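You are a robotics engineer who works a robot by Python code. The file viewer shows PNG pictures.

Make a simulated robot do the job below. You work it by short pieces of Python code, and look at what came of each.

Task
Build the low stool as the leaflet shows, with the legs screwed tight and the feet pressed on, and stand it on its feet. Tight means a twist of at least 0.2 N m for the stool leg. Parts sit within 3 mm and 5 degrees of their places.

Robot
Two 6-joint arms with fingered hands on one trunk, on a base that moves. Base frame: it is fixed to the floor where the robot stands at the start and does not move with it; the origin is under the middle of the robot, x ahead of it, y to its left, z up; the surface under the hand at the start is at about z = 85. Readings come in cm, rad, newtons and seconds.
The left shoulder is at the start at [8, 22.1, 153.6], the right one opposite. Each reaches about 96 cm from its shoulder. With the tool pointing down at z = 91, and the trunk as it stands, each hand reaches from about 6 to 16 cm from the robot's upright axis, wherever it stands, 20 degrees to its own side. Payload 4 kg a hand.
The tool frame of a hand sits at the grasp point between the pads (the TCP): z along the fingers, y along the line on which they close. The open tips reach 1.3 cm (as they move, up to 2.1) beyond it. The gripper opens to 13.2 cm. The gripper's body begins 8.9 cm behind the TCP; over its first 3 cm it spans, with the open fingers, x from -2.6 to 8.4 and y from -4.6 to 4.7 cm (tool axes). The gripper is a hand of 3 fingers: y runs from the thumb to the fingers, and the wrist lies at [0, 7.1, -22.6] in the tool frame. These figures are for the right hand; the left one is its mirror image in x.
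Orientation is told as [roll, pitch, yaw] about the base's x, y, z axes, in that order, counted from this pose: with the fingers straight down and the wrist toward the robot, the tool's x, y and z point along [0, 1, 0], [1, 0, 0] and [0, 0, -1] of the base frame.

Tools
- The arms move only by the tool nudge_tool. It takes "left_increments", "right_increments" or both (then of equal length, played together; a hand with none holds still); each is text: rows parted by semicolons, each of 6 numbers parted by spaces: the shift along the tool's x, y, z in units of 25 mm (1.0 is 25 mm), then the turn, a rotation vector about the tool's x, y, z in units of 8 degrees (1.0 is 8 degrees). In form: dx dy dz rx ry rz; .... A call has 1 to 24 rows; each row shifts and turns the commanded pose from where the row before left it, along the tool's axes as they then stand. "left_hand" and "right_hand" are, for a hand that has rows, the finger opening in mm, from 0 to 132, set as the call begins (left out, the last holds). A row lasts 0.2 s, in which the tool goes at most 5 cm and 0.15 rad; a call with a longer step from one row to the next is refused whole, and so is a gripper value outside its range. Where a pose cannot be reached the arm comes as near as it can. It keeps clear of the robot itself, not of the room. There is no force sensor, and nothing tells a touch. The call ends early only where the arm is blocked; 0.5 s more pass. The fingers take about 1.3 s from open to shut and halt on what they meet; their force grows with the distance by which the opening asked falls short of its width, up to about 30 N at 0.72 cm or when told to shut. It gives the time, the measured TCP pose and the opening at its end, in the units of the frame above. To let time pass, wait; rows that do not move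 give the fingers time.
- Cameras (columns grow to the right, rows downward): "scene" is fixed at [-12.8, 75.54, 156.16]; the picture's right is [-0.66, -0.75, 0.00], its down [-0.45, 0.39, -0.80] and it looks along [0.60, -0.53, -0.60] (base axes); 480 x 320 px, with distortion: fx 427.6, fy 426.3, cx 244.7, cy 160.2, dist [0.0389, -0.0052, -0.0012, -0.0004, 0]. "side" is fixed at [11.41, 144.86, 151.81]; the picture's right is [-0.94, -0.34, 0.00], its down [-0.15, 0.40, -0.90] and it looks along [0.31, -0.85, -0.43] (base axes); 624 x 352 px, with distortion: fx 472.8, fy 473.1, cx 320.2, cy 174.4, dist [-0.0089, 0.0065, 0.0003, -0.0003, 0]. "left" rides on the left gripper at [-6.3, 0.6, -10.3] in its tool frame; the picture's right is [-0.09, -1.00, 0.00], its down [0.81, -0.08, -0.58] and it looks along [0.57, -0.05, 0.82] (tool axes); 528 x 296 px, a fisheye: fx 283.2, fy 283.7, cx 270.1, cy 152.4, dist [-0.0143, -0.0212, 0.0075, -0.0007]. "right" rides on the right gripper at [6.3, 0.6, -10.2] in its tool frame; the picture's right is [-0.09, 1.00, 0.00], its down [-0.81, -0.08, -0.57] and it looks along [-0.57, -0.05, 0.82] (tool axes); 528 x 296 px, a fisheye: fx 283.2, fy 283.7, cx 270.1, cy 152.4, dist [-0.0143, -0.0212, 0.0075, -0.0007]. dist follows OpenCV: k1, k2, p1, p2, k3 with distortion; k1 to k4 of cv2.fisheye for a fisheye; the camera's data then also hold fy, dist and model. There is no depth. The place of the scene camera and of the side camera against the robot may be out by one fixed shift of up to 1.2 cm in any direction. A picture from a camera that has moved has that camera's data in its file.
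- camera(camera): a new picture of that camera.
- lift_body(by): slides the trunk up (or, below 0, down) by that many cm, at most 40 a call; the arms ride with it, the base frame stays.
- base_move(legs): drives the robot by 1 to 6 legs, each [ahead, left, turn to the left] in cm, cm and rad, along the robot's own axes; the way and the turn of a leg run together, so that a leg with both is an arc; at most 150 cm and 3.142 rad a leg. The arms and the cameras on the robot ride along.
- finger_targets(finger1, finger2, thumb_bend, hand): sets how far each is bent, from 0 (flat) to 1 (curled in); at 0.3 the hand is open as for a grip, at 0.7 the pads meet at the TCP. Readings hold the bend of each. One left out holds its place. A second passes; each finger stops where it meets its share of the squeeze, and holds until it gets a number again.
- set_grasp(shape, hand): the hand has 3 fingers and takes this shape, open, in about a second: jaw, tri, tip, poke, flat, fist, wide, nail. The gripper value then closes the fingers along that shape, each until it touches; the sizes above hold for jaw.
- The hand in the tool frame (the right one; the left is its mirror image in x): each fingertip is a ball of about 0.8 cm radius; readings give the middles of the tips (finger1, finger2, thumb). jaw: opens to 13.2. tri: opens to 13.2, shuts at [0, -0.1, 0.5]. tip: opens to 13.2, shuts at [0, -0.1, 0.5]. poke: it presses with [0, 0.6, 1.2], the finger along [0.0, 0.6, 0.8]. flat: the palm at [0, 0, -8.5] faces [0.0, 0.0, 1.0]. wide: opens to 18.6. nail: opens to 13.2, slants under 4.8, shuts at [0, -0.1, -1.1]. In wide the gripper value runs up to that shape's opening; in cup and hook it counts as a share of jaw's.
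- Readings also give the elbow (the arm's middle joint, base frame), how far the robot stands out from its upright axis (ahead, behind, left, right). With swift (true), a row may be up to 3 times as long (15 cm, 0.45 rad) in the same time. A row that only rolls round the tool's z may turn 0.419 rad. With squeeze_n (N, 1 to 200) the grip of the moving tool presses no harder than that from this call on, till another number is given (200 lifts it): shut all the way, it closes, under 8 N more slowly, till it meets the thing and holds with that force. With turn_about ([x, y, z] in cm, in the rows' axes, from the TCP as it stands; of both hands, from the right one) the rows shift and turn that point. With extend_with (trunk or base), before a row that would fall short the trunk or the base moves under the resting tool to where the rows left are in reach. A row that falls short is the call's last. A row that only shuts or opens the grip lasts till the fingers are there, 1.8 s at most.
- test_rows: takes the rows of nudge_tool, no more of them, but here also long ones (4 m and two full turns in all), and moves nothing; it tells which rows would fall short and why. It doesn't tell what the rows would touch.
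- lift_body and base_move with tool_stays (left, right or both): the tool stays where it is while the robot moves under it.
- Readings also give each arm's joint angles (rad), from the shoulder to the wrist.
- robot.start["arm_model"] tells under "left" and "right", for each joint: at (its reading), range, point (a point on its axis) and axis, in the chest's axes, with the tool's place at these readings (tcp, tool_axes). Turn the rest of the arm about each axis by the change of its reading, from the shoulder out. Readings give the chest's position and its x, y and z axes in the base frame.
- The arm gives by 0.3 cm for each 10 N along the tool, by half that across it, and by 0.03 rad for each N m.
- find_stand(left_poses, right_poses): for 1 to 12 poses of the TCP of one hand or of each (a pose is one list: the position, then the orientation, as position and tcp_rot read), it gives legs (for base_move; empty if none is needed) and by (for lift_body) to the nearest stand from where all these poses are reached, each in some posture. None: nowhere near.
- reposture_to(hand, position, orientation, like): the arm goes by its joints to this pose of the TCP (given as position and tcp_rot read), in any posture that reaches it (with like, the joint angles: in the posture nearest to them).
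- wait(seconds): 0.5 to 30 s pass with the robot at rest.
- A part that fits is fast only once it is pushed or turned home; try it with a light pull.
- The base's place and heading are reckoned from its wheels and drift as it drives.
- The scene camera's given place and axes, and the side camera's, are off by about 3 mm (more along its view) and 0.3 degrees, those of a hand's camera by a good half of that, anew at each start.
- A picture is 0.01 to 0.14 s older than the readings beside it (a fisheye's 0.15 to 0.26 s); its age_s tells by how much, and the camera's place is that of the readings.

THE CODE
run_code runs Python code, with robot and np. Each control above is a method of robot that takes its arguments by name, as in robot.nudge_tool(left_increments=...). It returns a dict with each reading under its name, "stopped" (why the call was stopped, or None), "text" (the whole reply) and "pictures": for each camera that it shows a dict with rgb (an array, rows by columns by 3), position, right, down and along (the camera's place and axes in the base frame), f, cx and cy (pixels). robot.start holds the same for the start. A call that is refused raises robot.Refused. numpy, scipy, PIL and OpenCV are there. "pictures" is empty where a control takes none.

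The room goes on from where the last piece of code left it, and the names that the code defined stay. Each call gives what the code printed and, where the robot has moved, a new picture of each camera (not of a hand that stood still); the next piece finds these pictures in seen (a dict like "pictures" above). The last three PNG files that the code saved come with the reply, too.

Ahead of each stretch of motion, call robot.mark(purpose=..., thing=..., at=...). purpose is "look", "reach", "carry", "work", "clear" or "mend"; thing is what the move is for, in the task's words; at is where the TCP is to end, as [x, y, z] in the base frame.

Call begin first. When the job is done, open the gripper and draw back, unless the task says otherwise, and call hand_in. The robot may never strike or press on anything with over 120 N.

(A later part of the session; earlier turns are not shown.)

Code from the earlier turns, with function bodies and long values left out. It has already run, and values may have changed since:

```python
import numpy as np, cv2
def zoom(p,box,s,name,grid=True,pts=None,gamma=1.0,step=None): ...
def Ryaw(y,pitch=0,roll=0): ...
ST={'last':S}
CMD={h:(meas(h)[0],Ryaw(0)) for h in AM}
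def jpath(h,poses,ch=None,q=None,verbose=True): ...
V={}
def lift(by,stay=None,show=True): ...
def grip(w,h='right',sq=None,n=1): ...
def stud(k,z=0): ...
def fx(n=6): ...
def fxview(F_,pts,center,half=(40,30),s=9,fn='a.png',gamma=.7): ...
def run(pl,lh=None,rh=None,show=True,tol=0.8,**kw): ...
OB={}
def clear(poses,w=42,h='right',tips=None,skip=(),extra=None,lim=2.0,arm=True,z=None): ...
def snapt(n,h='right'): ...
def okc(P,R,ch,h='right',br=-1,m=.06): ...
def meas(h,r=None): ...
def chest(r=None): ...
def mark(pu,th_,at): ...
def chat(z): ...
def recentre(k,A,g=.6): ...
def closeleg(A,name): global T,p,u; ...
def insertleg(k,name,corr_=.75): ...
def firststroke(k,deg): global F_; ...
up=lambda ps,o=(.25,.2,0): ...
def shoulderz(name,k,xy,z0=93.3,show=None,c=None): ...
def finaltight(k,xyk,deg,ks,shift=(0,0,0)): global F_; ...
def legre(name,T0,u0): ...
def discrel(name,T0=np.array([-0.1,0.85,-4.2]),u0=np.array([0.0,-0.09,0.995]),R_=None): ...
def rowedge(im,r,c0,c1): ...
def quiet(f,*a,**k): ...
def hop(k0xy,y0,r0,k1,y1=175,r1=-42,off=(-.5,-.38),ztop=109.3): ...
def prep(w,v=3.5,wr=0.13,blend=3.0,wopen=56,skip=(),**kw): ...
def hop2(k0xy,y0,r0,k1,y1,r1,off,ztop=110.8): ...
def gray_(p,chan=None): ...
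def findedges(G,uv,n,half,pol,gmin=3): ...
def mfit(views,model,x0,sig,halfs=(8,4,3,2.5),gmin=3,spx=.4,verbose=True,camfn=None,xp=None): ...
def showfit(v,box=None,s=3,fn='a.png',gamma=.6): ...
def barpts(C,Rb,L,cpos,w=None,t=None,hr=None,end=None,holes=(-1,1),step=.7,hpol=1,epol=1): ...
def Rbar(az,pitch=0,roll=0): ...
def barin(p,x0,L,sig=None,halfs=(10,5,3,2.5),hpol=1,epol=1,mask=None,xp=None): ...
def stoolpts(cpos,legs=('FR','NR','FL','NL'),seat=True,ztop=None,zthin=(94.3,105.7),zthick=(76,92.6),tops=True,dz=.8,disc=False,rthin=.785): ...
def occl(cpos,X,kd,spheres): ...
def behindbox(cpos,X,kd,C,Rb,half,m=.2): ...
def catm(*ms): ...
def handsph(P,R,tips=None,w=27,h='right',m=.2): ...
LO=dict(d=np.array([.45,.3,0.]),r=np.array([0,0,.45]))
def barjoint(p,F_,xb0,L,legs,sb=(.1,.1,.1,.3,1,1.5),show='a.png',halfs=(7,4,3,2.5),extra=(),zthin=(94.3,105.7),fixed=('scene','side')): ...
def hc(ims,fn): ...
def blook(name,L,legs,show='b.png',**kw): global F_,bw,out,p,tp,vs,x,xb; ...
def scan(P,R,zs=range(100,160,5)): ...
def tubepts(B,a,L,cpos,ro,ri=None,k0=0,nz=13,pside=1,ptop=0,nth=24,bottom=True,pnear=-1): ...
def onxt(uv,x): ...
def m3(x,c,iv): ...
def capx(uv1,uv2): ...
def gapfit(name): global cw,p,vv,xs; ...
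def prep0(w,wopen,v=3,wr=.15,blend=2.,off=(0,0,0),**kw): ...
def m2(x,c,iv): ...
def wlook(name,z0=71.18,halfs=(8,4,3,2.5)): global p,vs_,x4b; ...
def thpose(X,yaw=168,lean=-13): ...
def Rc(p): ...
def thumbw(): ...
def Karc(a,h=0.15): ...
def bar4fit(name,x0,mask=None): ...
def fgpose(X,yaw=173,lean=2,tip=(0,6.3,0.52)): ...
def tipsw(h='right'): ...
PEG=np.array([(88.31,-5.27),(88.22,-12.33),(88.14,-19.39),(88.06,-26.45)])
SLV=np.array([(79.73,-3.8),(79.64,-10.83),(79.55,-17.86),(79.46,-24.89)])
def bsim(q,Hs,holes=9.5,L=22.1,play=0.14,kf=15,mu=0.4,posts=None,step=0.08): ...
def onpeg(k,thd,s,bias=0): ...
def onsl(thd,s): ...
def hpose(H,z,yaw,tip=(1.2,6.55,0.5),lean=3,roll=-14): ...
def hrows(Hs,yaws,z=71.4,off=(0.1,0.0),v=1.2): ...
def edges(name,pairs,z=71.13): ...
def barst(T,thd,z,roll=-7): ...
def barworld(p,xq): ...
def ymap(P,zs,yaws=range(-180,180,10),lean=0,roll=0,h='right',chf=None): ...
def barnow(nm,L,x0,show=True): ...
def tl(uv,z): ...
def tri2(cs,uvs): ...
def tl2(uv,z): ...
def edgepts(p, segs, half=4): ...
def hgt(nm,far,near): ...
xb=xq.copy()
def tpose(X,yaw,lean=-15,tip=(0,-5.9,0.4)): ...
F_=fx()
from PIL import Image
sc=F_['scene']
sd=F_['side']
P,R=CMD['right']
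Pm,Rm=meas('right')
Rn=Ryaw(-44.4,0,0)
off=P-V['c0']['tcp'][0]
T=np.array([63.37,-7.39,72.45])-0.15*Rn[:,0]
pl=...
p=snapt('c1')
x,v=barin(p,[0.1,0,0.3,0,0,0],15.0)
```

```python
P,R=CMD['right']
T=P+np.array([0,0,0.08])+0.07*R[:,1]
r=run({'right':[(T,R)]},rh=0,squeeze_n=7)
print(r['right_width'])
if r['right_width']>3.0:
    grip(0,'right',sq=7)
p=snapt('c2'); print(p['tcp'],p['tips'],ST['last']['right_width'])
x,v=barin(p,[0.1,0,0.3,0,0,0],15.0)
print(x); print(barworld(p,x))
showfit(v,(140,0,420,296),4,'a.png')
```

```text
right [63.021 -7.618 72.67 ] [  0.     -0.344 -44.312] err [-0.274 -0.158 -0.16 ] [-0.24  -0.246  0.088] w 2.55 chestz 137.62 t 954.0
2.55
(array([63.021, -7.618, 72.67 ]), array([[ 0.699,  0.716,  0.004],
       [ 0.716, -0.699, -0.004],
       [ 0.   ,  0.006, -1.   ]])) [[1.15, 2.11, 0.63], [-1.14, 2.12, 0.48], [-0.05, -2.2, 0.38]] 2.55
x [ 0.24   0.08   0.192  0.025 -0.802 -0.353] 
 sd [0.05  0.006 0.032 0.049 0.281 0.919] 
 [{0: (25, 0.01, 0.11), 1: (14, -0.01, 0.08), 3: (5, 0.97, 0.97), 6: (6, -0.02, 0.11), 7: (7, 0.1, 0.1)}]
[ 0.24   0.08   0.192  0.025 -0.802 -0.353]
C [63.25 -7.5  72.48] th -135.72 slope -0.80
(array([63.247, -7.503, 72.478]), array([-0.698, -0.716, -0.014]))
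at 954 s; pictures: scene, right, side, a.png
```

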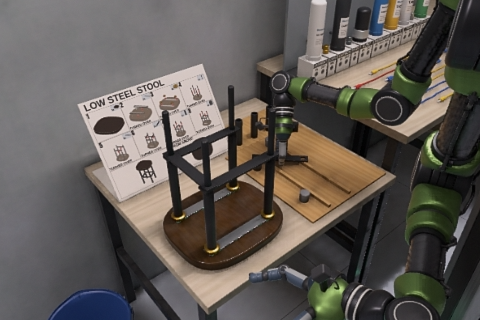

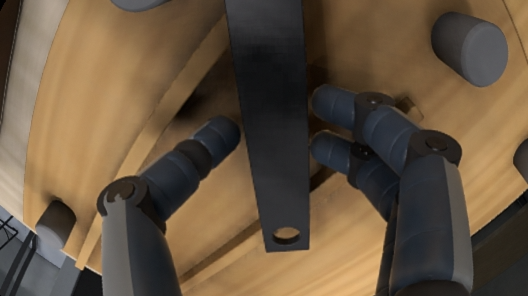

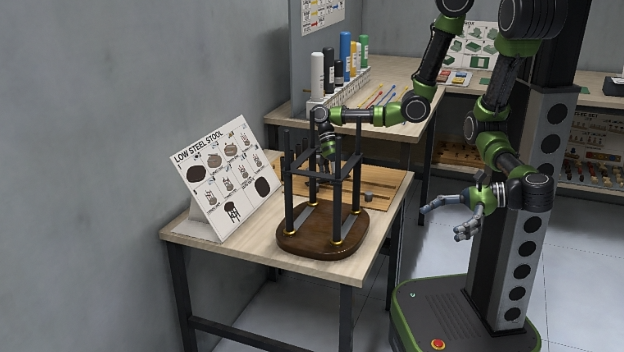

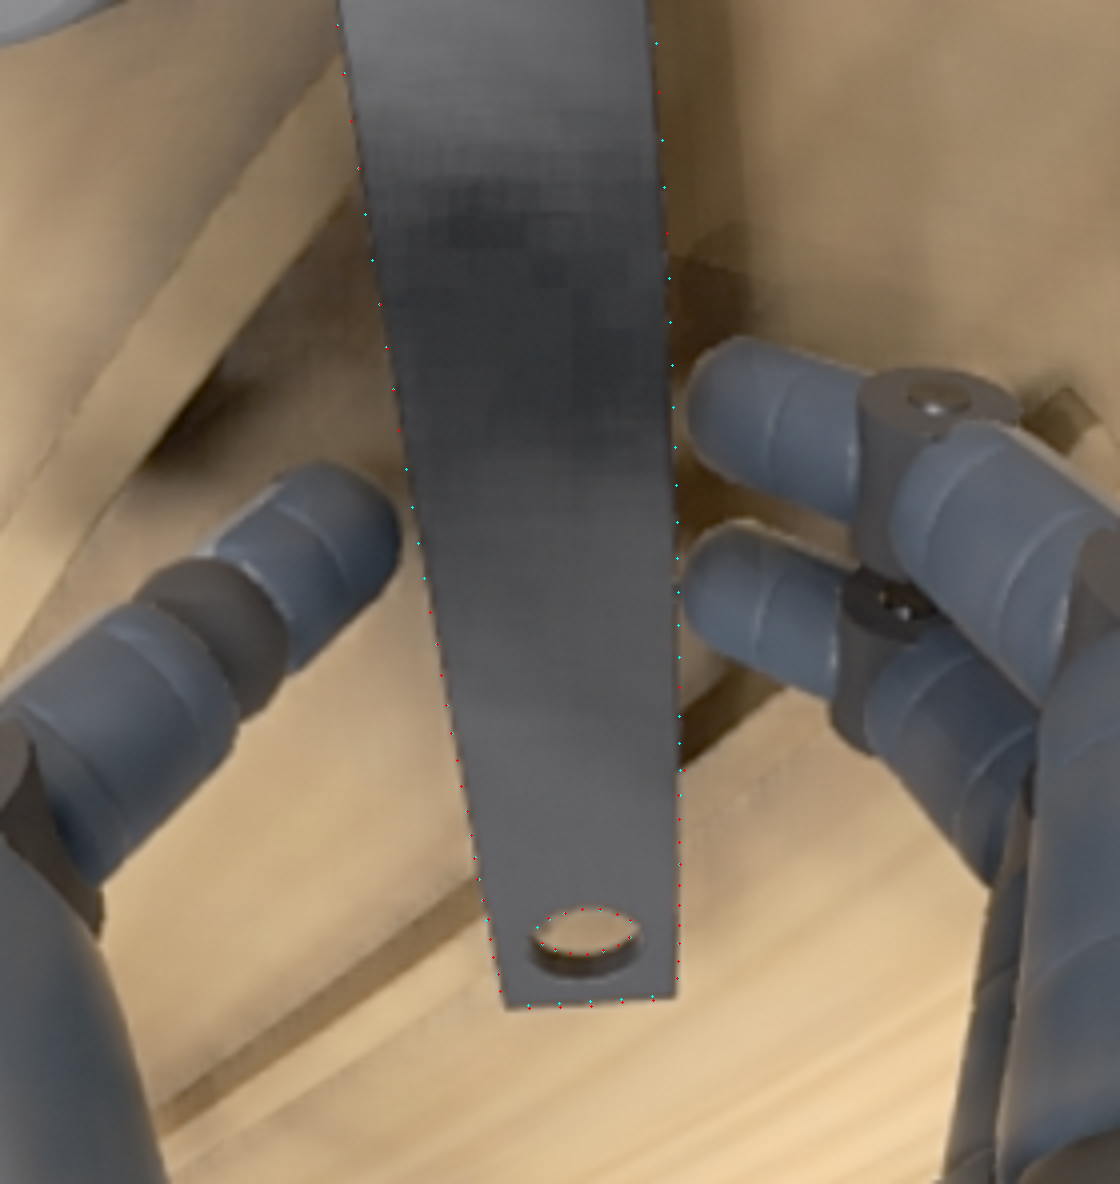

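```python
mark('carry','short bar',[53.35,14.5,108.2])
P,R=CMD['right']
pl=[(P+np.array([0,0,dz]),R) for dz in (0,0,0.3,0.9,1.8,2.8,3.5)]
r=run({'right':pl},rh=0,squeeze_n=9)
p=snapt('c3'); print(p['tcp'],p['tips'],ST['last']['right_width'])
x,v=barin(p,[0.1,0,0.3,0,0,0],15.0)
print(x); print(barworld(p,x))
showfit(v,(140,0,420,296),4,'a.png')
```

```text
right [63.081 -7.737 76.01 ] [  0.     -0.344 -44.254] err [-0.214 -0.277 -0.32 ] [-0.24  -0.246  0.146] w 2.47 chestz 137.62 t 955.9
(array([63.081, -7.737, 76.01 ]), array([[ 0.698,  0.716,  0.004],
       [ 0.716, -0.698, -0.004],
       [ 0.   ,  0.006, -1.   ]])) [[1.3, 1.92, 0.44], [-1.25, 2.07, 0.47], [-0.03, -1.92, 0.38]] 2.47
x [ 0.23   0.051  0.289  0.037  0.529 -1.455] 
 sd [0.047 0.005 0.026 0.042 0.26  0.916] 
 [{0: (24, -0.04, 0.11), 1: (20, 0.01, 0.19), 3: (5, 0.85, 0.85), 6: (7, -0.11, 0.17), 7: (7, 0.07, 0.11)}]
[ 0.23   0.051  0.289  0.037  0.529 -1.455]
C [63.28 -7.61 75.72] th -135.78 slope 0.53
(array([63.28 , -7.61 , 75.721]), array([-0.697, -0.717,  0.009]))
at 956 s; pictures: scene, right, side, a.png
```

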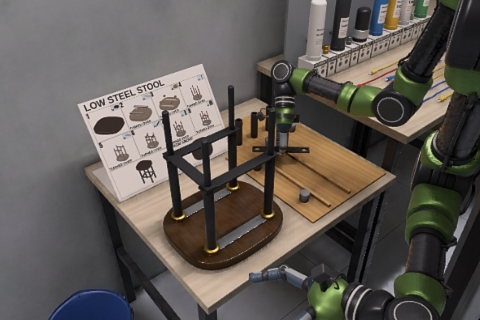

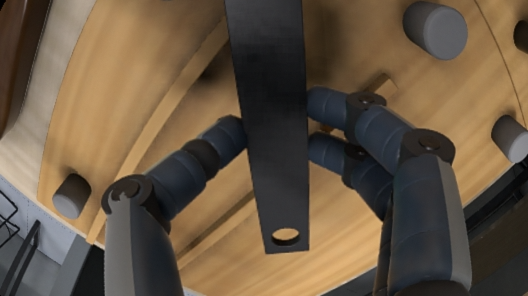

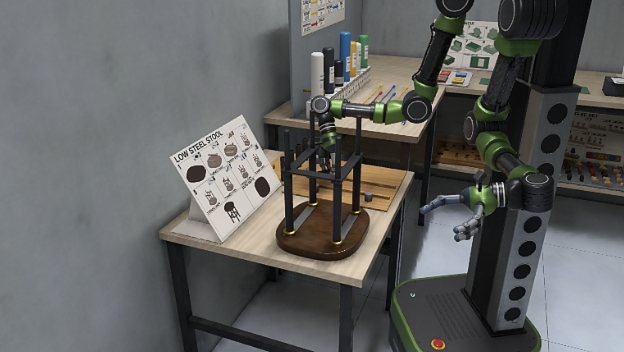

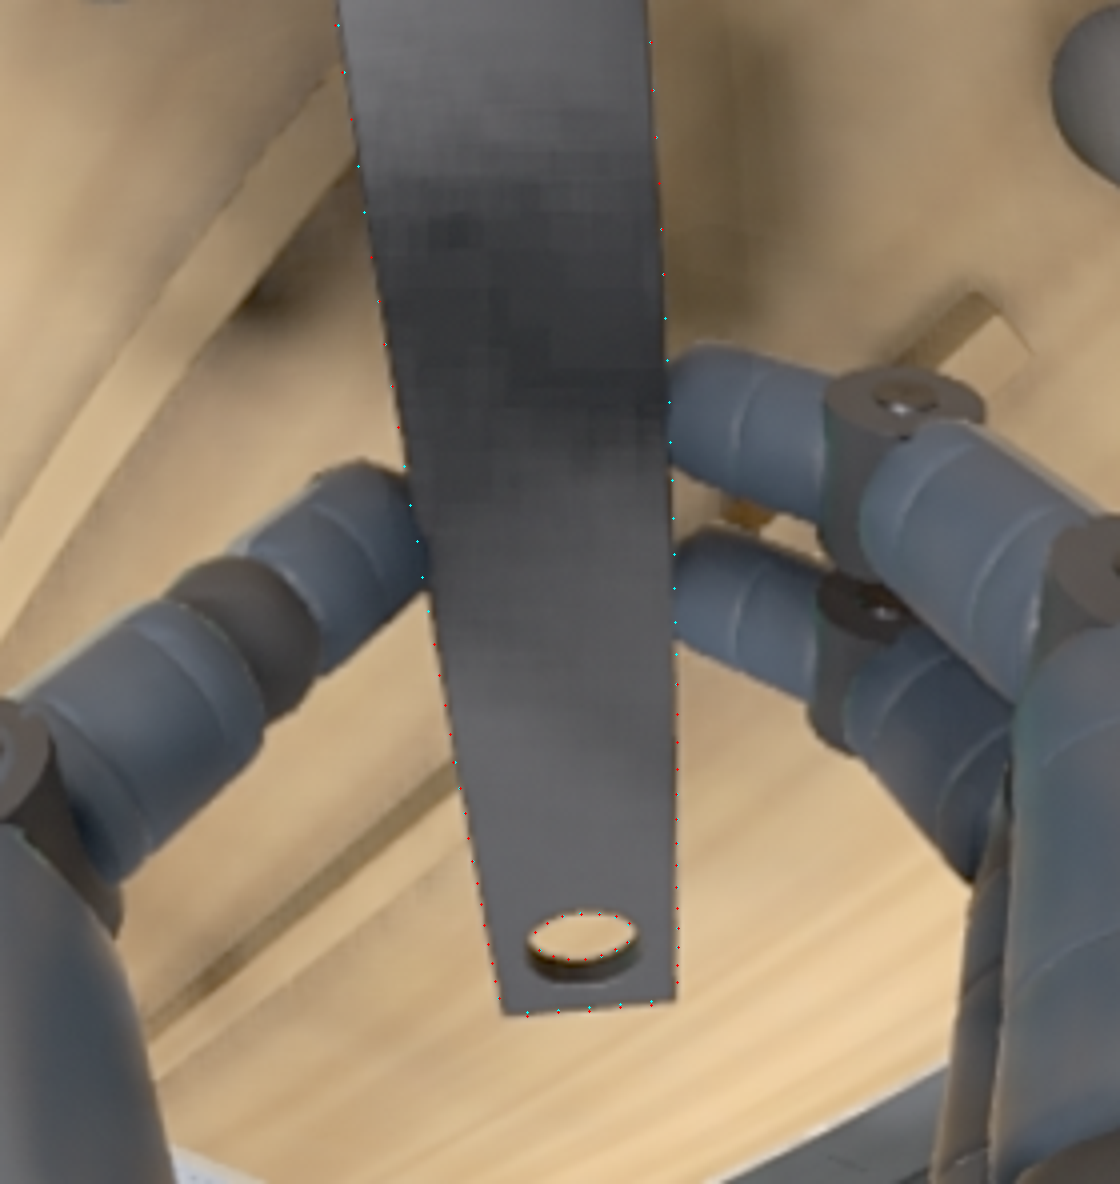

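```python
xb=x.copy()
r=lift(9.0)
P,R=CMD['right']; print(P, chest(), ST['last']['right_width'])
w=[(np.array([61.5,-4.5,98.0]),Ryaw(-78)),(np.array([57.0,3.0,108.5]),Ryaw(-90.4,0,0.5)),(np.array([54.0,11.5,109.8]),Ryaw(-90.4,0,0.5)),(np.array([53.35,14.5,109.0]),Ryaw(-90.4,0,0.5))]
pl=prep0(w,25,v=1.9,wr=0.08,blend=3)
print(len(pl))
for q in pl: print(np.round(q[0],2))
```

```text
left [ 16.77   45.982 103.09 ] [-76.146  -0.172 137.545] err [ 0.04 -0.17 -0.28] [ 0.123 -0.035 -0.058] w 9.94 chestz 146.57 t 957.5
right [63.041 -7.787 85.07 ] [ -0.057  -0.229 -44.312] err [-0.254 -0.328 -0.26 ] [-0.201 -0.124  0.088] w 2.47 chestz 146.57 t 957.5
[63.295 -7.46  85.33 ] (array([  8.205,  -5.461, 146.57 ]), array([[ 0.87 , -0.492,  0.001],
       [ 0.492,  0.87 ,  0.   ],
       [-0.001,  0.   ,  1.   ]])) 2.47
rows 22
clear: []
right n 22 min margin 0.03 maxstep 0.10 bad [] qend [-0.287  0.223  0.     2.1    0.464 -1.755  2.597]
 arm: []
22
[63.09 -7.12 86.77]
[62.86 -6.74 88.43]
[62.62 -6.35 90.09]
[62.38 -5.96 91.75]
[62.15 -5.57 93.41]
[61.91 -5.18 95.08]
[61.65 -4.74 96.76]
[61.22 -4.04 98.39]
[60.68 -3.14 99.89]
[ 60.09  -2.14 101.3 ]
[ 59.49  -1.14 102.7 ]
[ 58.88  -0.14 104.1 ]
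[ 58.28   0.86 105.51]
[ 57.68   1.9  106.88]
[ 57.04   3.21 107.98]
[ 56.4    4.75 108.69]
[ 55.79   6.44 109.03]
[ 55.18   8.14 109.29]
[ 54.59   9.85 109.52]
[ 54.04  11.59 109.59]
[ 53.6   13.33 109.31]
[ 53.35  14.5  109.  ]
at 958 s; pictures: scene, right, left, side
```

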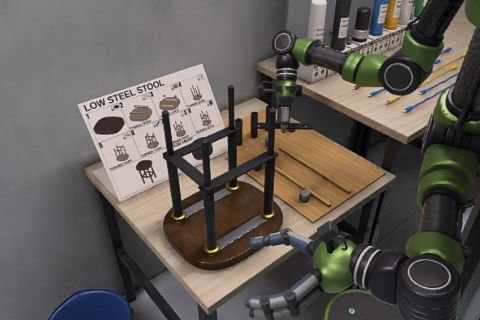

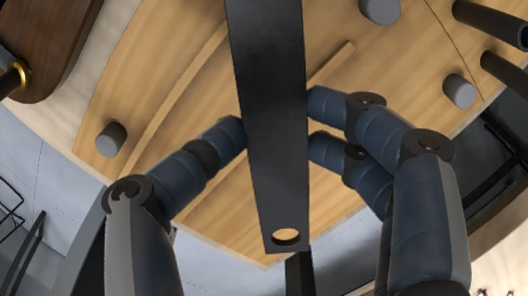

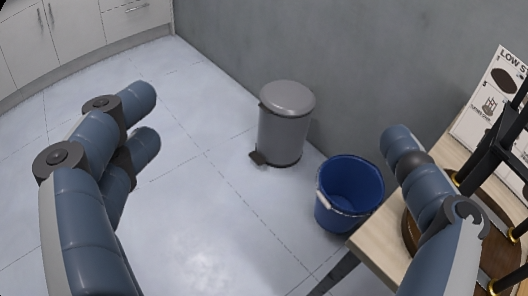

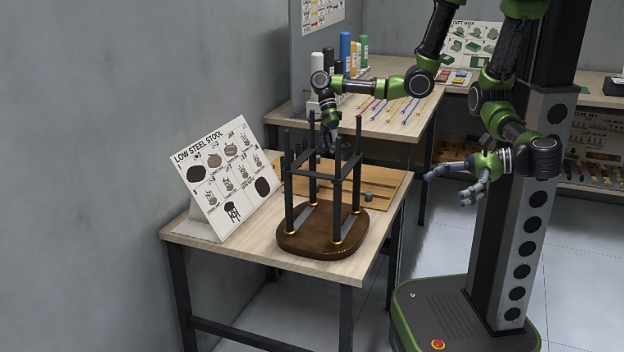

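```python
w[-1]=(np.array([53.4,14.55,108.5]),Ryaw(-90.4,0,0.5))
pl=prep0(w,25,v=1.9,wr=0.08,blend=3)
if len(pl)<24: pl=pl+[pl[-1]]
r=run({'right':pl},rh=0,squeeze_n=11)
p=snapt('c4'); print(p['tcp'],p['tips'],ST['last']['right_width'])
x,v=barin(p,list(xb),15.0); print(x)
print(LO)
```

```text
rows 22
clear: []
right n 22 min margin 0.03 maxstep 0.10 bad [] qend [-0.286  0.216  0.     2.092  0.462 -1.741  2.59 ]
 arm: []
right [ 53.422  14.617 108.14 ] [  0.401   0.    -90.778] err [ 0.022  0.067 -0.36 ] [ 0.001  0.099 -0.378] w 2.36 chestz 146.47 t 963.1
(array([ 53.422,  14.617, 108.14 ]), array([[ 1.   , -0.014,  0.007],
       [-0.014, -1.   , -0.   ],
       [ 0.007,  0.   , -1.   ]])) [[1.3, 1.92, 0.44], [-1.25, 2.07, 0.47], [-0.02, -2.17, 0.36]] 2.36
x [ 0.218  0.001  0.371 -0.051  1.164 -0.402] 
 sd [0.046 0.004 0.027 0.044 0.28  0.824] 
 [{0: (23, -0.01, 0.08), 1: (22, -0.0, 0.17), 3: (5, 0.83, 0.83), 6: (8, -0.08, 0.16), 7: (8, 0.08, 0.08)}]
[ 0.218  0.001  0.371 -0.051  1.164 -0.402]
{'d': array([0.675, 0.314, 0.244]), 'r': array([0.  , 0.  , 0.45])}
at 963 s; pictures: scene, right, side
```

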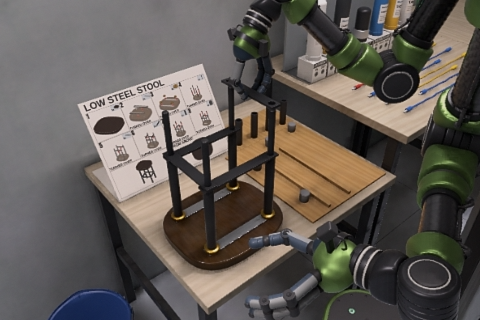

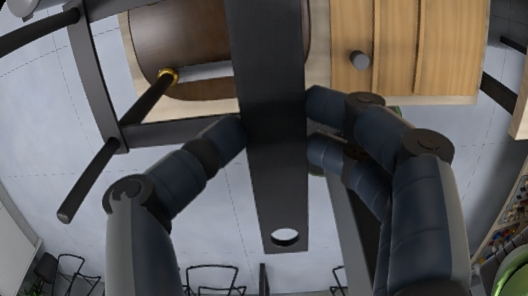

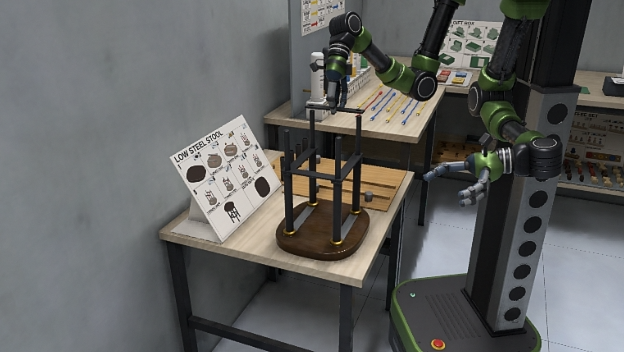

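```python
xb=x.copy()
LO['d']=np.array([0.65,0.25,0.22])
out=blook('c5',15.0,['FR','NR'],halfs=(3,2.5,2))
print(out if not isinstance(out,tuple) else [type(o) for o in out]); print(LO)
```

```text
bar in tool [ 0.24  0.    0.35 -0.11  1.08  0.18] true-read [0.59 0.34 0.08 0.   0.04 0.49] sd [0.03 0.02 0.02 0.04 0.04 0.09] fx [-0.3  -0.08 -0.26 -0.01]
hole underside - leg top {'FR': [0.08, 0.17, 0.98], 'NR': [0.08, 0.22, 1.17]} bar pitch 0.7 roll 0.2
{'FR': array([0.078, 0.17 , 0.984]), 'NR': array([0.079, 0.223, 1.172])}
{'d': array([0.605, 0.31 , 0.124]), 'r': array([0.  , 0.  , 0.45])}
at 963 s; pictures: b.png
```

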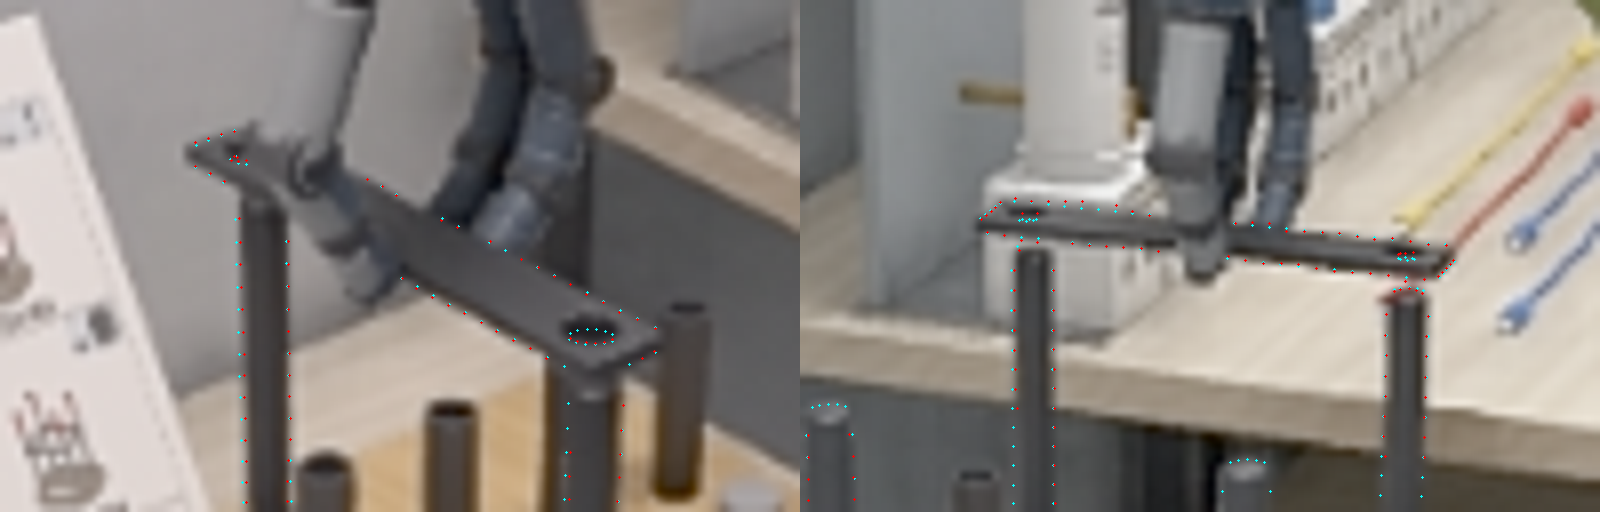

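```python
P,R=CMD['right']
Rn=Ryaw(-90.25,0,1.1)
T=P+np.array([-0.08,-0.2,-0.7])
pl=[(P+np.array([-0.06,-0.15,-0.3]),Rn),(T,Rn),(T,Rn)]
r=run({'right':pl})
out=blook('c6',15.0,['FR','NR'],halfs=(3,2.5,2))
```

```text
right [ 53.213  14.507 107.41 ] [  0.859  -0.172 -90.32 ] err [-0.107  0.157 -0.39 ] [-0.171  0.241 -0.07 ] w 2.36 chestz 146.47 t 964.3
bar in tool [ 0.18  0.    0.36 -0.12  0.93 -0.01] true-read [ 0.66  0.15  0.11  0.16 -0.04  0.54] sd [0.04 0.02 0.02 0.04 0.04 0.1 ] fx [-0.3  -0.09 -0.26  0.  ]
hole underside - leg top {'FR': [-0.11, -0.05, 0.36], 'NR': [-0.11, -0.14, 0.37]} bar pitch 0.0 roll 0.0
at 964 s; pictures: scene, right, side, b.png
```

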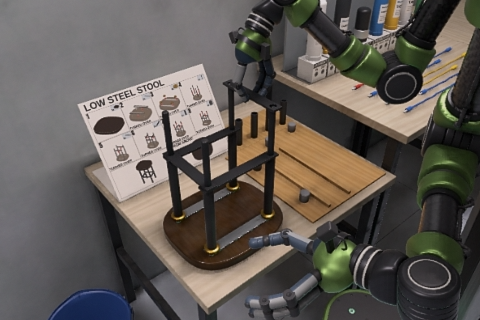

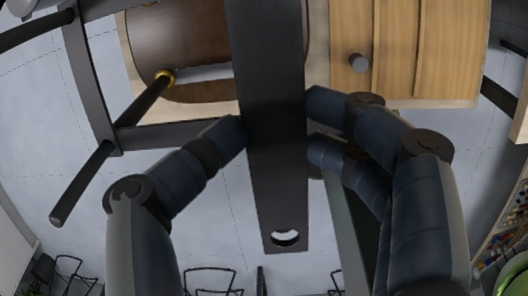

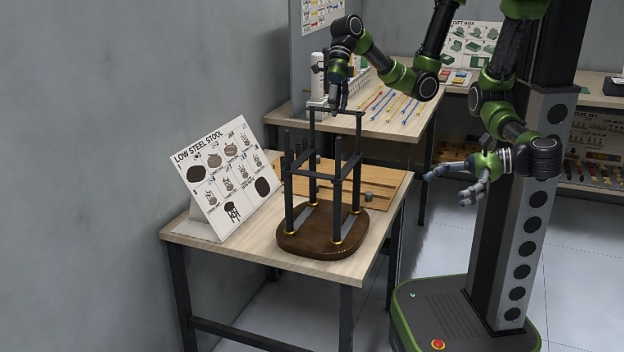

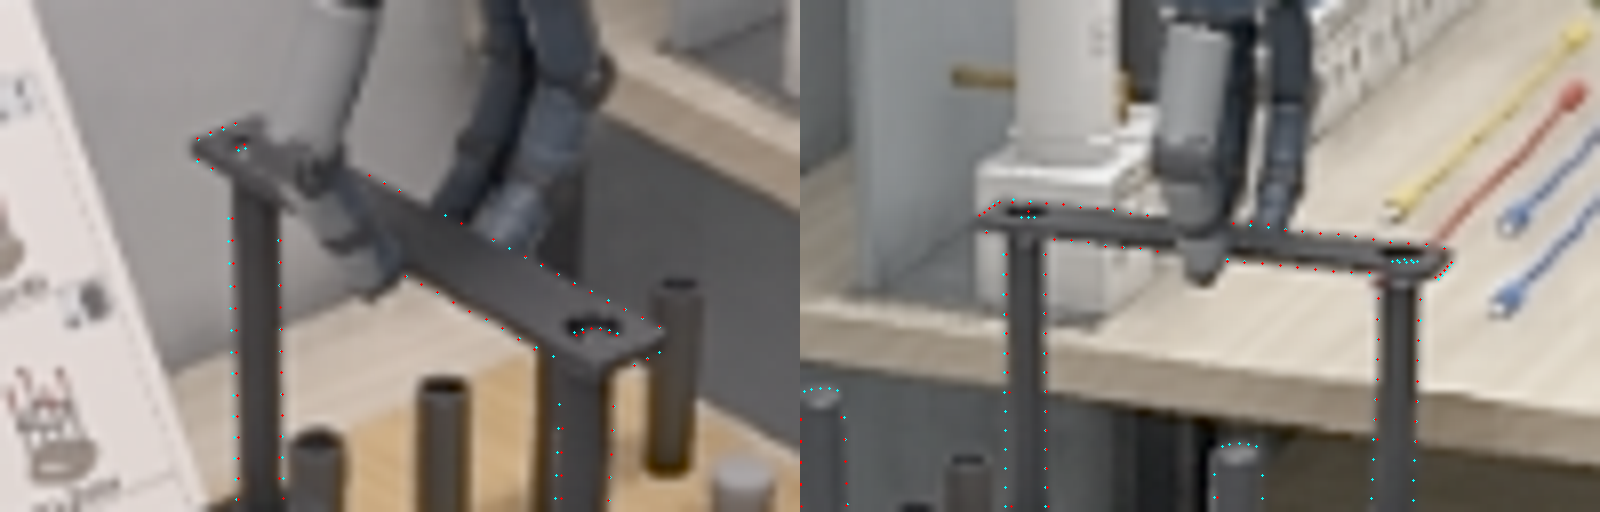

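```python
P,R=CMD['right']
Rn=Ryaw(-90.45,0,1.1)
d=np.array([0.08,0.08,0])
pl=[(P+d+np.array([0,0,dz]),Rn) for dz in (-0.05,-0.25,-0.5,-0.75,-1.0,-1.3,-1.3)]
r=run({'right':pl})
out=blook('c7',15.0,['FR','NR'],halfs=(3,2.5,2))
print(ST['last']['right_fingertips'])
```

```text
right [ 53.293  14.587 106.11 ] [  0.745  -0.115 -90.778] err [-0.107  0.157 -0.39 ] [-0.111  0.356 -0.329] w 2.36 chestz 146.47 t 966.6
bar in tool [-0.02 -0.    0.34 -0.01  4.02  0.82] true-read [0.76 0.11 0.09 0.03 0.04 0.89] sd [0.04 0.02 0.02 0.05 0.04 0.12] fx [-0.3  -0.1  -0.25 -0.04]
hole underside - leg top {'FR': [-0.16, -0.01, -1.37], 'NR': [-0.14, -0.09, -0.51]} bar pitch 3.3 roll 0.9
[[1.3, 1.92, 0.44], [-1.25, 2.07, 0.47], [-0.02, -2.17, 0.36]]
at 967 s; pictures: scene, right, side, b.png
```

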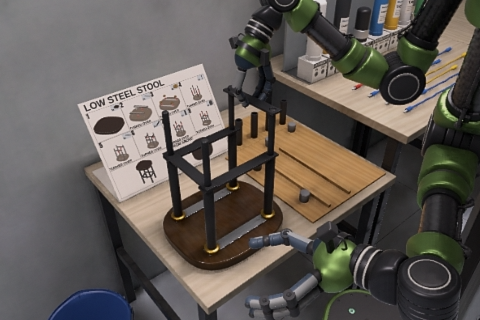

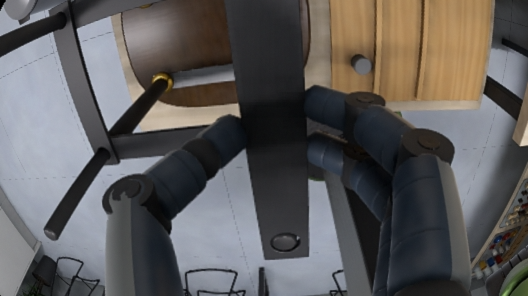

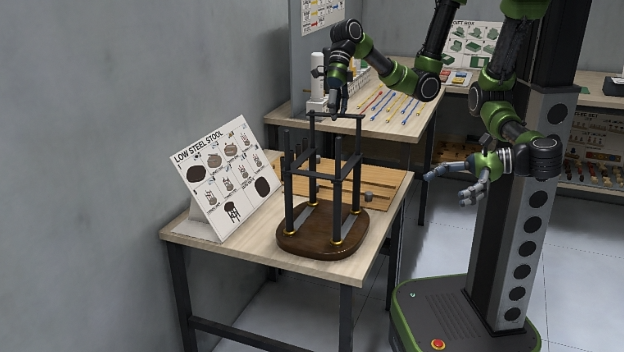

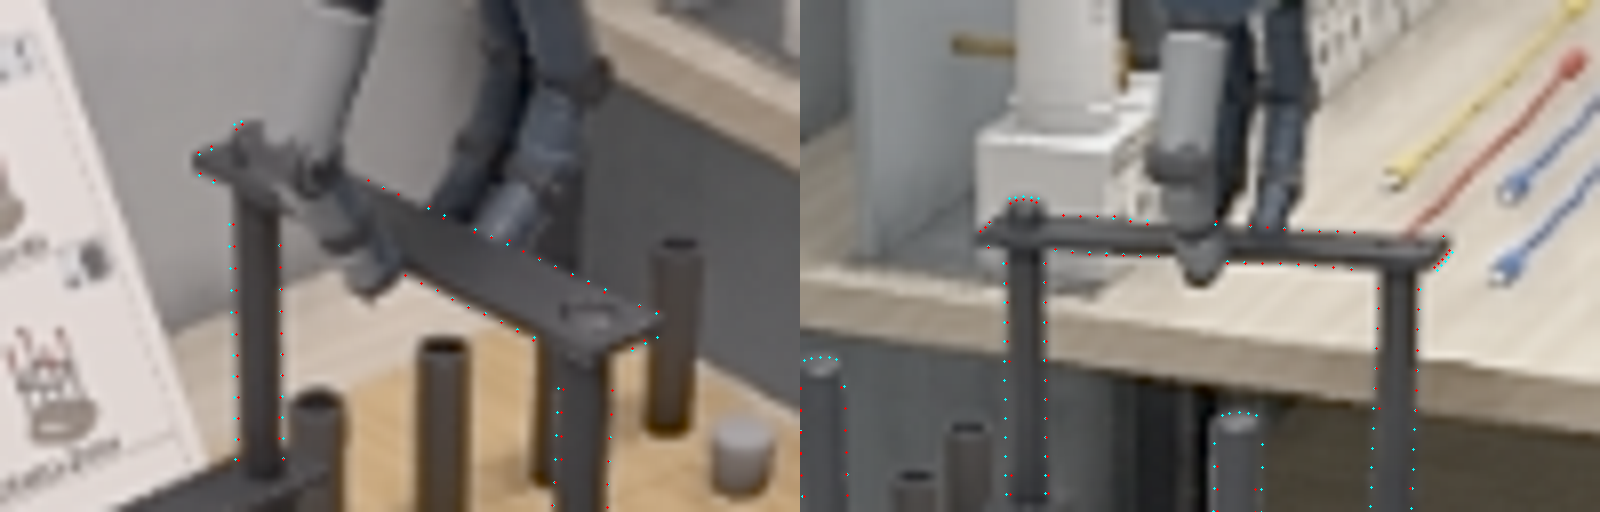

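```python
p=V['c7']
zoom(p,(250,215,330,275),14,'a.png',grid=False,gamma=0.6)
```

```text
at 967 s; pictures: a.png
```

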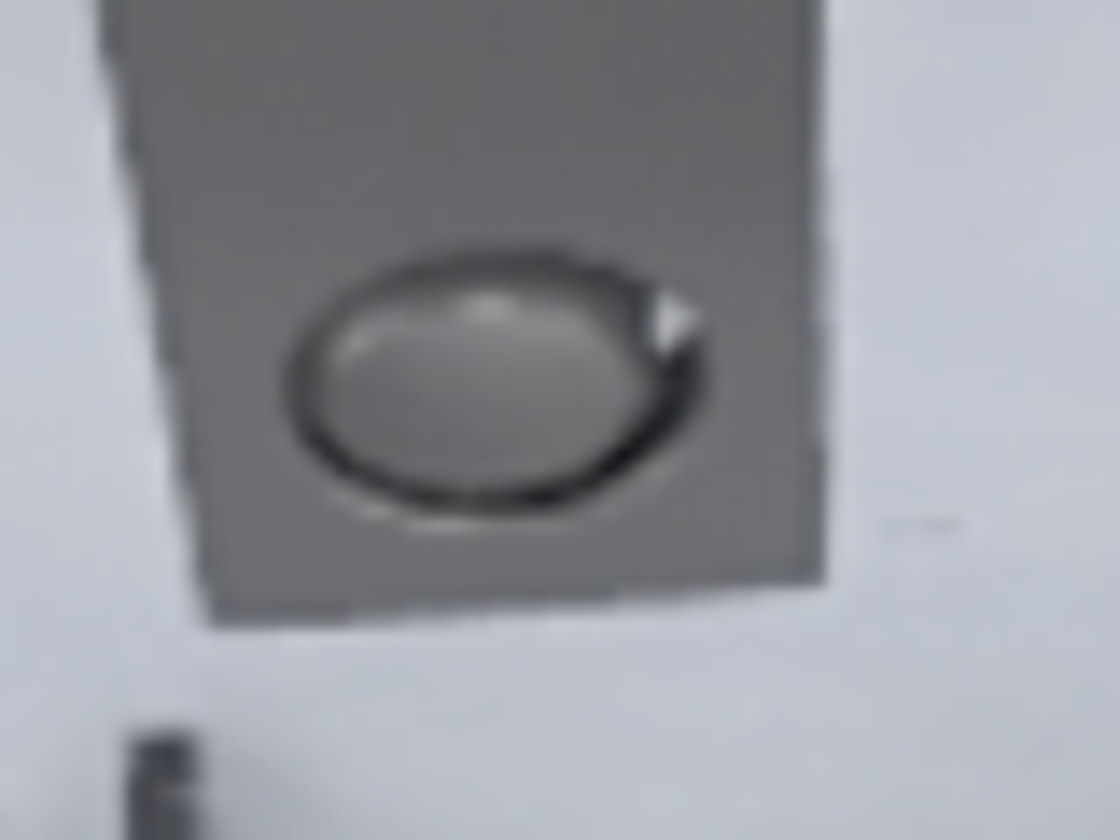

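```python
P,R=CMD['right']; print(P)
R1=Ryaw(-90.4,0,4.3); R2=Ryaw(-90.4,0,5.0)
xy=P[:2]+np.array([0.05,0.03])
zs=[106.25,105.9,105.3,104.5,103.5,102.5,101.5,100.5,99.5,98.5,97.6,96.9,96.4,96.2,96.2]
pl=[]
for i,z in enumerate(zs):
    ro=min(1.1+1.4*(i+1),4.3) if i<8 else 4.3+0.7*min(1,(i-7)/4)
    pl.append((np.array([xy[0],xy[1],z]),Ryaw(-90.4,0,ro)))
print(clear([(q[0]+np.array([0.65,0.2,-0.2]),q[1]) for q in pl],25,'right',lim=1.5))
jpath('right',pl)
```

```text
[ 53.4   14.43 106.5 ]
clear: [('TFR', (-0.18, 14, (6.9, 0.6, -11.2)))]
{'TFR': (-0.18, 14, (6.9, 0.6, -11.2))}
right n 15 min margin 0.34 maxstep 0.03 bad [] qend [-0.319  0.039  0.     1.919  0.398 -1.375  2.421]
at 967 s; pictures: none, as the robot has not moved
```

```python
pl=[(np.array([q[0][0],q[0][1],max(q[0][2],96.55)]),q[1]) for q in pl[:14]]
mark('carry','short bar',[53.4,14.5,96.2])
r=run({'right':pl})
p=snapt('c8'); print(p['tcp'],p['tips'],ST['last']['right_width'])
x,v=barin(p,[0,0,0.35,0,4,0],15.0); print(x); barworld(p,x)
F_=fx()
fxview(F_,np.array([stud('FR',21),stud('NR',21)]),stud('FR',24)*0.5+stud('NR',24)*0.5,half=(45,45),s=9,fn='a.png')
```

```text
right [53.413 14.467 96.03 ] [  5.042  -0.172 -90.721] err [-0.037  0.007 -0.52 ] [-0.172 -0.04  -0.321] w 0.01 chestz 146.47 t 969.9
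(array([53.413, 14.467, 96.03 ]), array([[ 0.996, -0.013,  0.088],
       [-0.012, -1.   , -0.004],
       [ 0.088,  0.003, -0.996]])) [[1.22, 0.16, 0.37], [-1.17, 0.24, 0.41], [0.08, -0.4, 0.29]] 0.01
x [0.008 0.32  0.312 0.053 4.005 0.042] 
 sd [0.5   0.037 0.298 0.244 1.986 2.   ] 
 [{1: (18, -0.01, 0.15)}]
[0.008 0.32  0.312 0.053 4.005 0.042]
C [53.44 14.15 95.72] th -89.34 slope -1.04
at 970 s; pictures: scene, right, side, a.png
```

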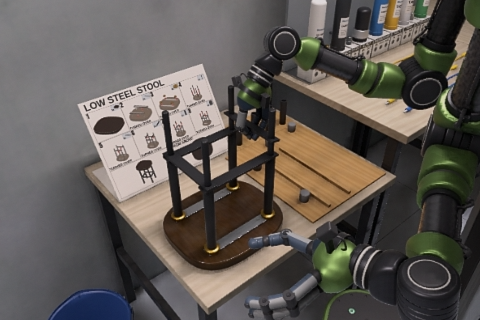

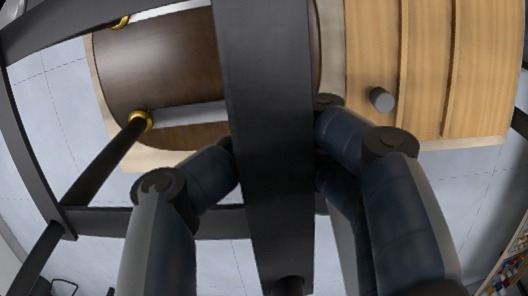

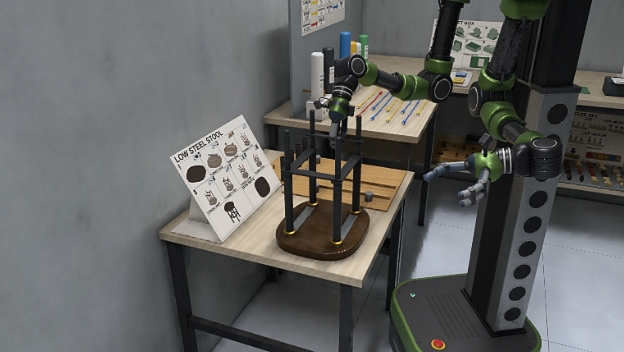

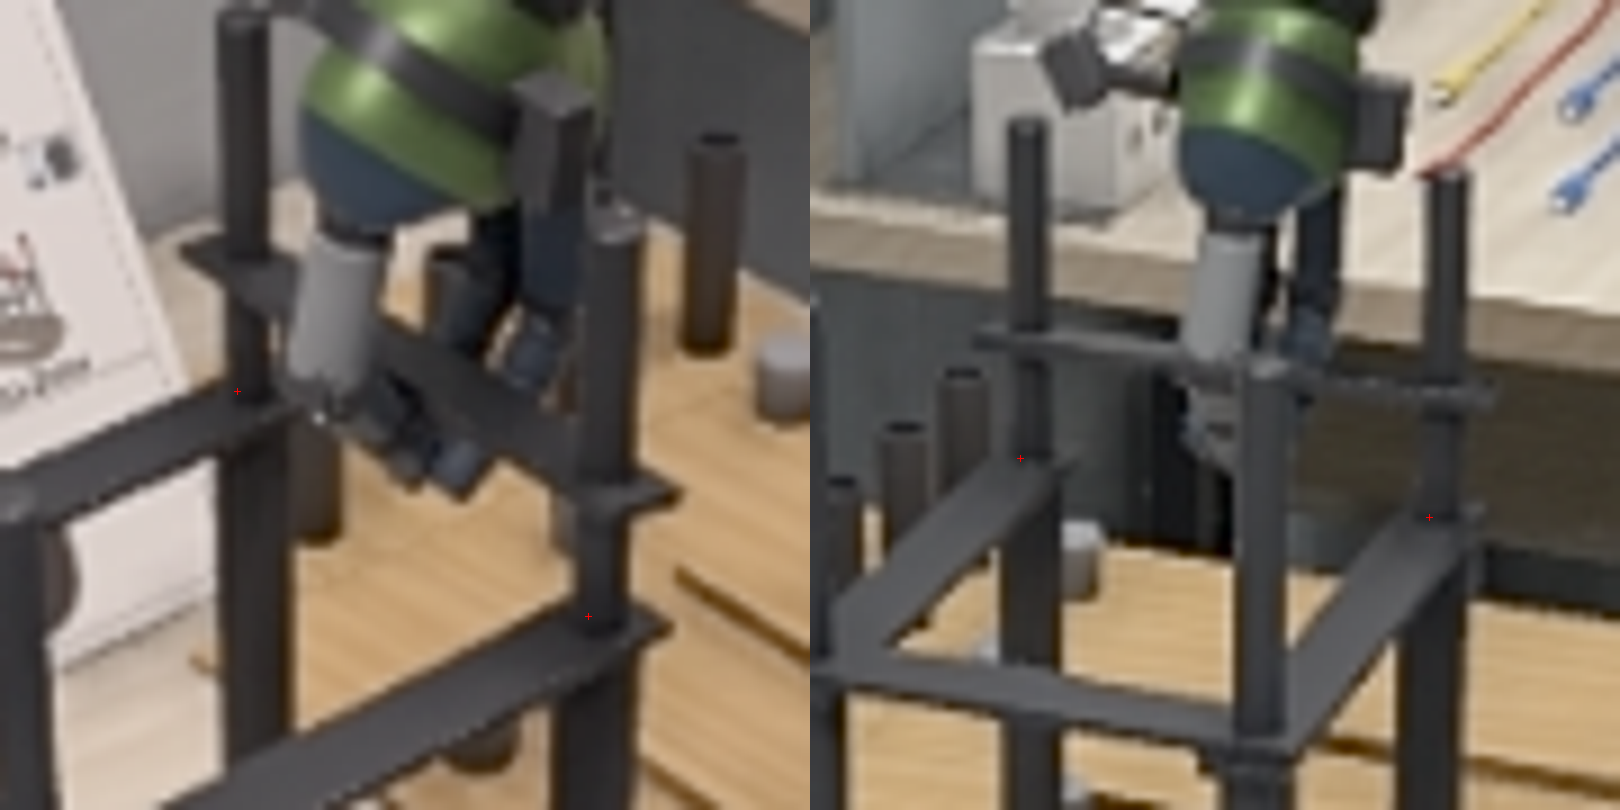

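```python
mark('clear','short bar',[53.4,14.5,96.0])
P,R=CMD['right']
r=run({'right':[(P,R)]*5},rh=50)
p=snapt('c9'); print(p['tcp'],p['tips'],ST['last']['right_width'])
F_=fx()
fxview(F_,np.array([stud('FR',21),stud('NR',21)]),stud('FR',24)*0.5+stud('NR',24)*0.5,half=(45,45),s=9,fn='a.png')
```

```text
right [53.393 14.297 96.18 ] [  4.927  -0.115 -90.721] err [-0.057 -0.163 -0.37 ] [-0.114  0.074 -0.321] w 5.04 chestz 146.47 t 971.6
(array([53.393, 14.297, 96.18 ]), array([[ 0.996, -0.013,  0.086],
       [-0.012, -1.   , -0.003],
       [ 0.086,  0.002, -0.996]])) [[1.17, 3.27, 0.5], [-1.21, 3.27, 0.52], [-0.01, -3.53, 0.42]] 5.04
at 972 s; pictures: scene, right, side, a.png
```

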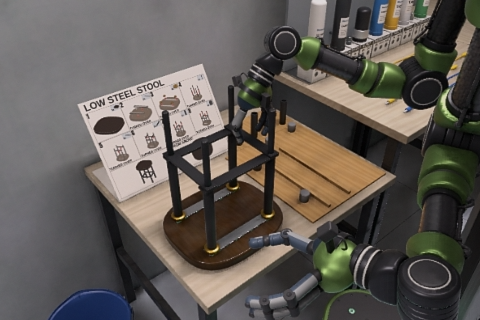

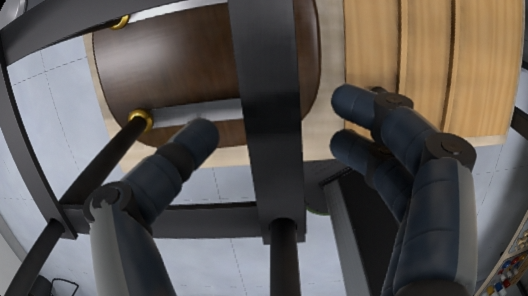

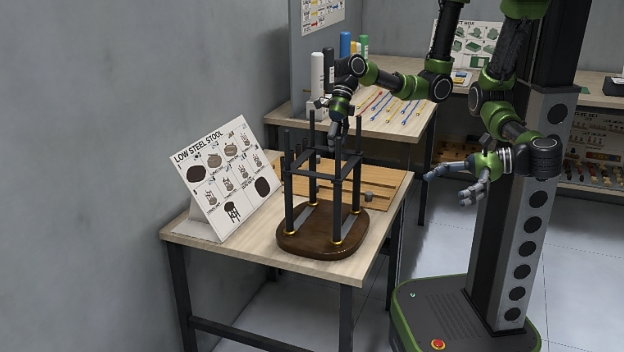

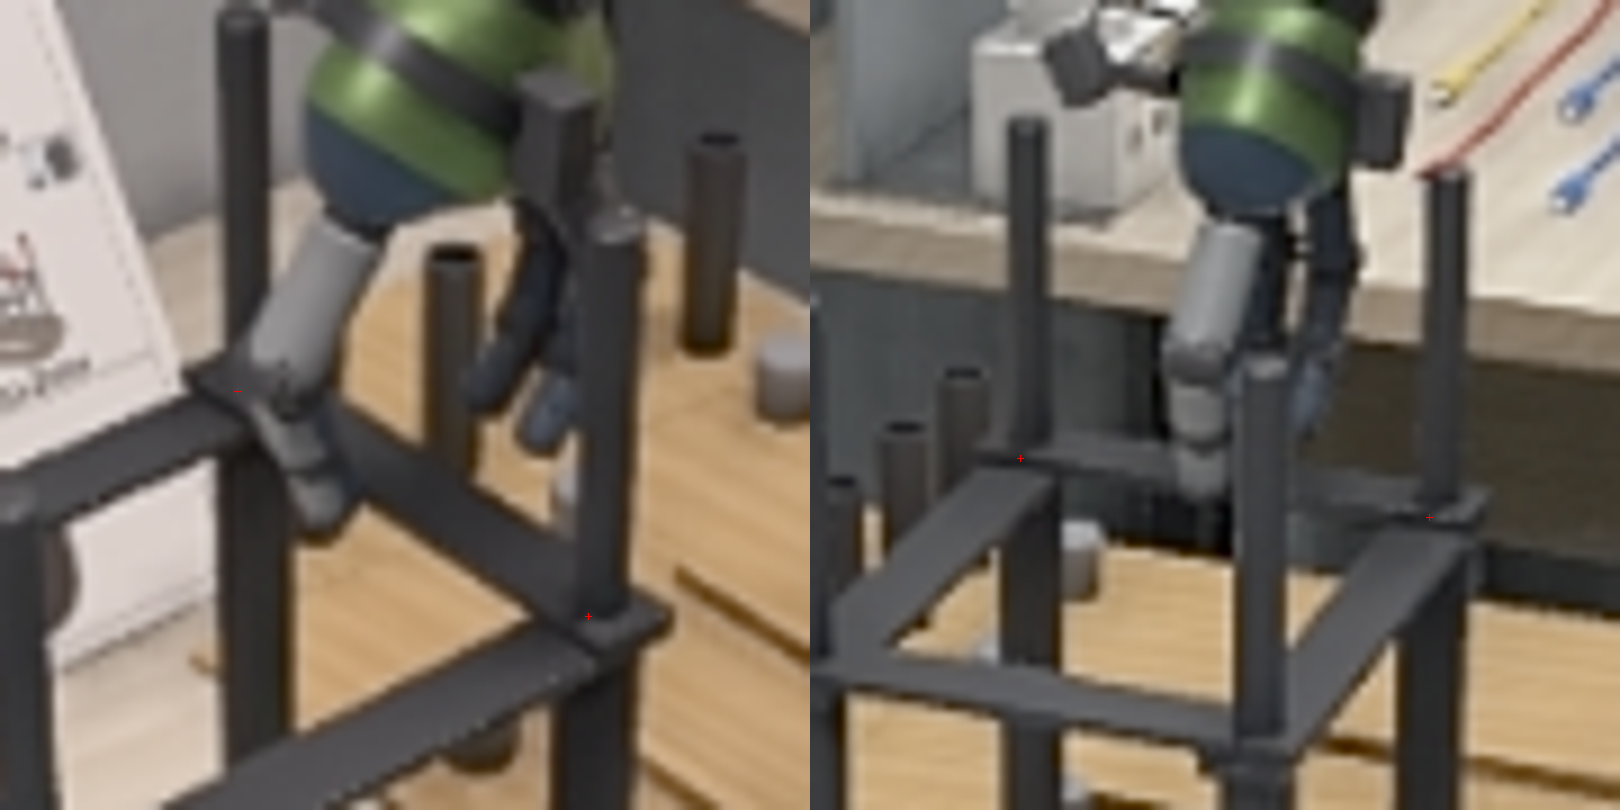

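```python
p=V['c9']
x,v=barin(p,[0.1,0,2.0,0,5,0],15.0); print(x); barworld(p,x)
showfit(v,(140,0,420,296),3,'a.png')
OB['BR']=OB['BL']
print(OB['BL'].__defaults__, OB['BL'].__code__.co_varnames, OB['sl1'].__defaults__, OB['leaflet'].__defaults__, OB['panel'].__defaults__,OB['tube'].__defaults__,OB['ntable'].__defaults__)
print(SLV, PEG)
for ch in (140,144,148,152,156):
    print('chest',ch)
    for nm,Pq in [('s1',(79.7,-3.8,78.8)),('s2',(79.6,-10.8,78.8)),('s3',(79.5,-17.9,78.8)),('s4',(79.5,-24.9,78.8)),('FR',(61.1,14.5,115.5)),('NR',(46.1,14.5,115.5)),('FL',(61.1,33.5,115.5)),('NL',(46.1,33.5,115.5))]:
        s=''.join('#' if okc(np.array(Pq),Ryaw(y),chat(ch)) is not None else '.' for y in range(-180,180,10))
        print(nm,s)
```

```text
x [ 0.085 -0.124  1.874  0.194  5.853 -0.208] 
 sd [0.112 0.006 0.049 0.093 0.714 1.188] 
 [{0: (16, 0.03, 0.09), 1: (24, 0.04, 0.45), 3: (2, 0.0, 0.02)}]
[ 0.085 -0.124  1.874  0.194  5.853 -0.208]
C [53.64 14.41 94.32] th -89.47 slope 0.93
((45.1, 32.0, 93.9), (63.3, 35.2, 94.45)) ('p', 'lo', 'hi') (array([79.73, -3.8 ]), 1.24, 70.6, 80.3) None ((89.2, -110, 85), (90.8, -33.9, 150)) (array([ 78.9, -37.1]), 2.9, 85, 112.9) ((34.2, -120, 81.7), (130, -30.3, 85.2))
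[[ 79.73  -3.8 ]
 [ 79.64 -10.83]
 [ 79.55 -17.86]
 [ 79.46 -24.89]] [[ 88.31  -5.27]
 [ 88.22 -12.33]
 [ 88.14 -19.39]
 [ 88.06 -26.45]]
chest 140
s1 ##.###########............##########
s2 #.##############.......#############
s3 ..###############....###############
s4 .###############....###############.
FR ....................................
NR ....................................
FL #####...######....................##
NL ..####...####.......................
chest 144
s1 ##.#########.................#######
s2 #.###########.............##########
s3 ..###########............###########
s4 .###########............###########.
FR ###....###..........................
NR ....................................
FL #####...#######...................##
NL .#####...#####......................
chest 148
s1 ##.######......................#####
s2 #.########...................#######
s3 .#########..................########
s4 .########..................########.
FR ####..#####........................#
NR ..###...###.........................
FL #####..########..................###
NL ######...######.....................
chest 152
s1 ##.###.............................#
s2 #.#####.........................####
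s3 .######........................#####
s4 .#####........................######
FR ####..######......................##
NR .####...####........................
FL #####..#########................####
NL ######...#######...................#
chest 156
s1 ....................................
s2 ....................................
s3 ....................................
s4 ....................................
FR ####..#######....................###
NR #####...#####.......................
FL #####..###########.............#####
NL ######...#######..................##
at 972 s; pictures: a.png
```

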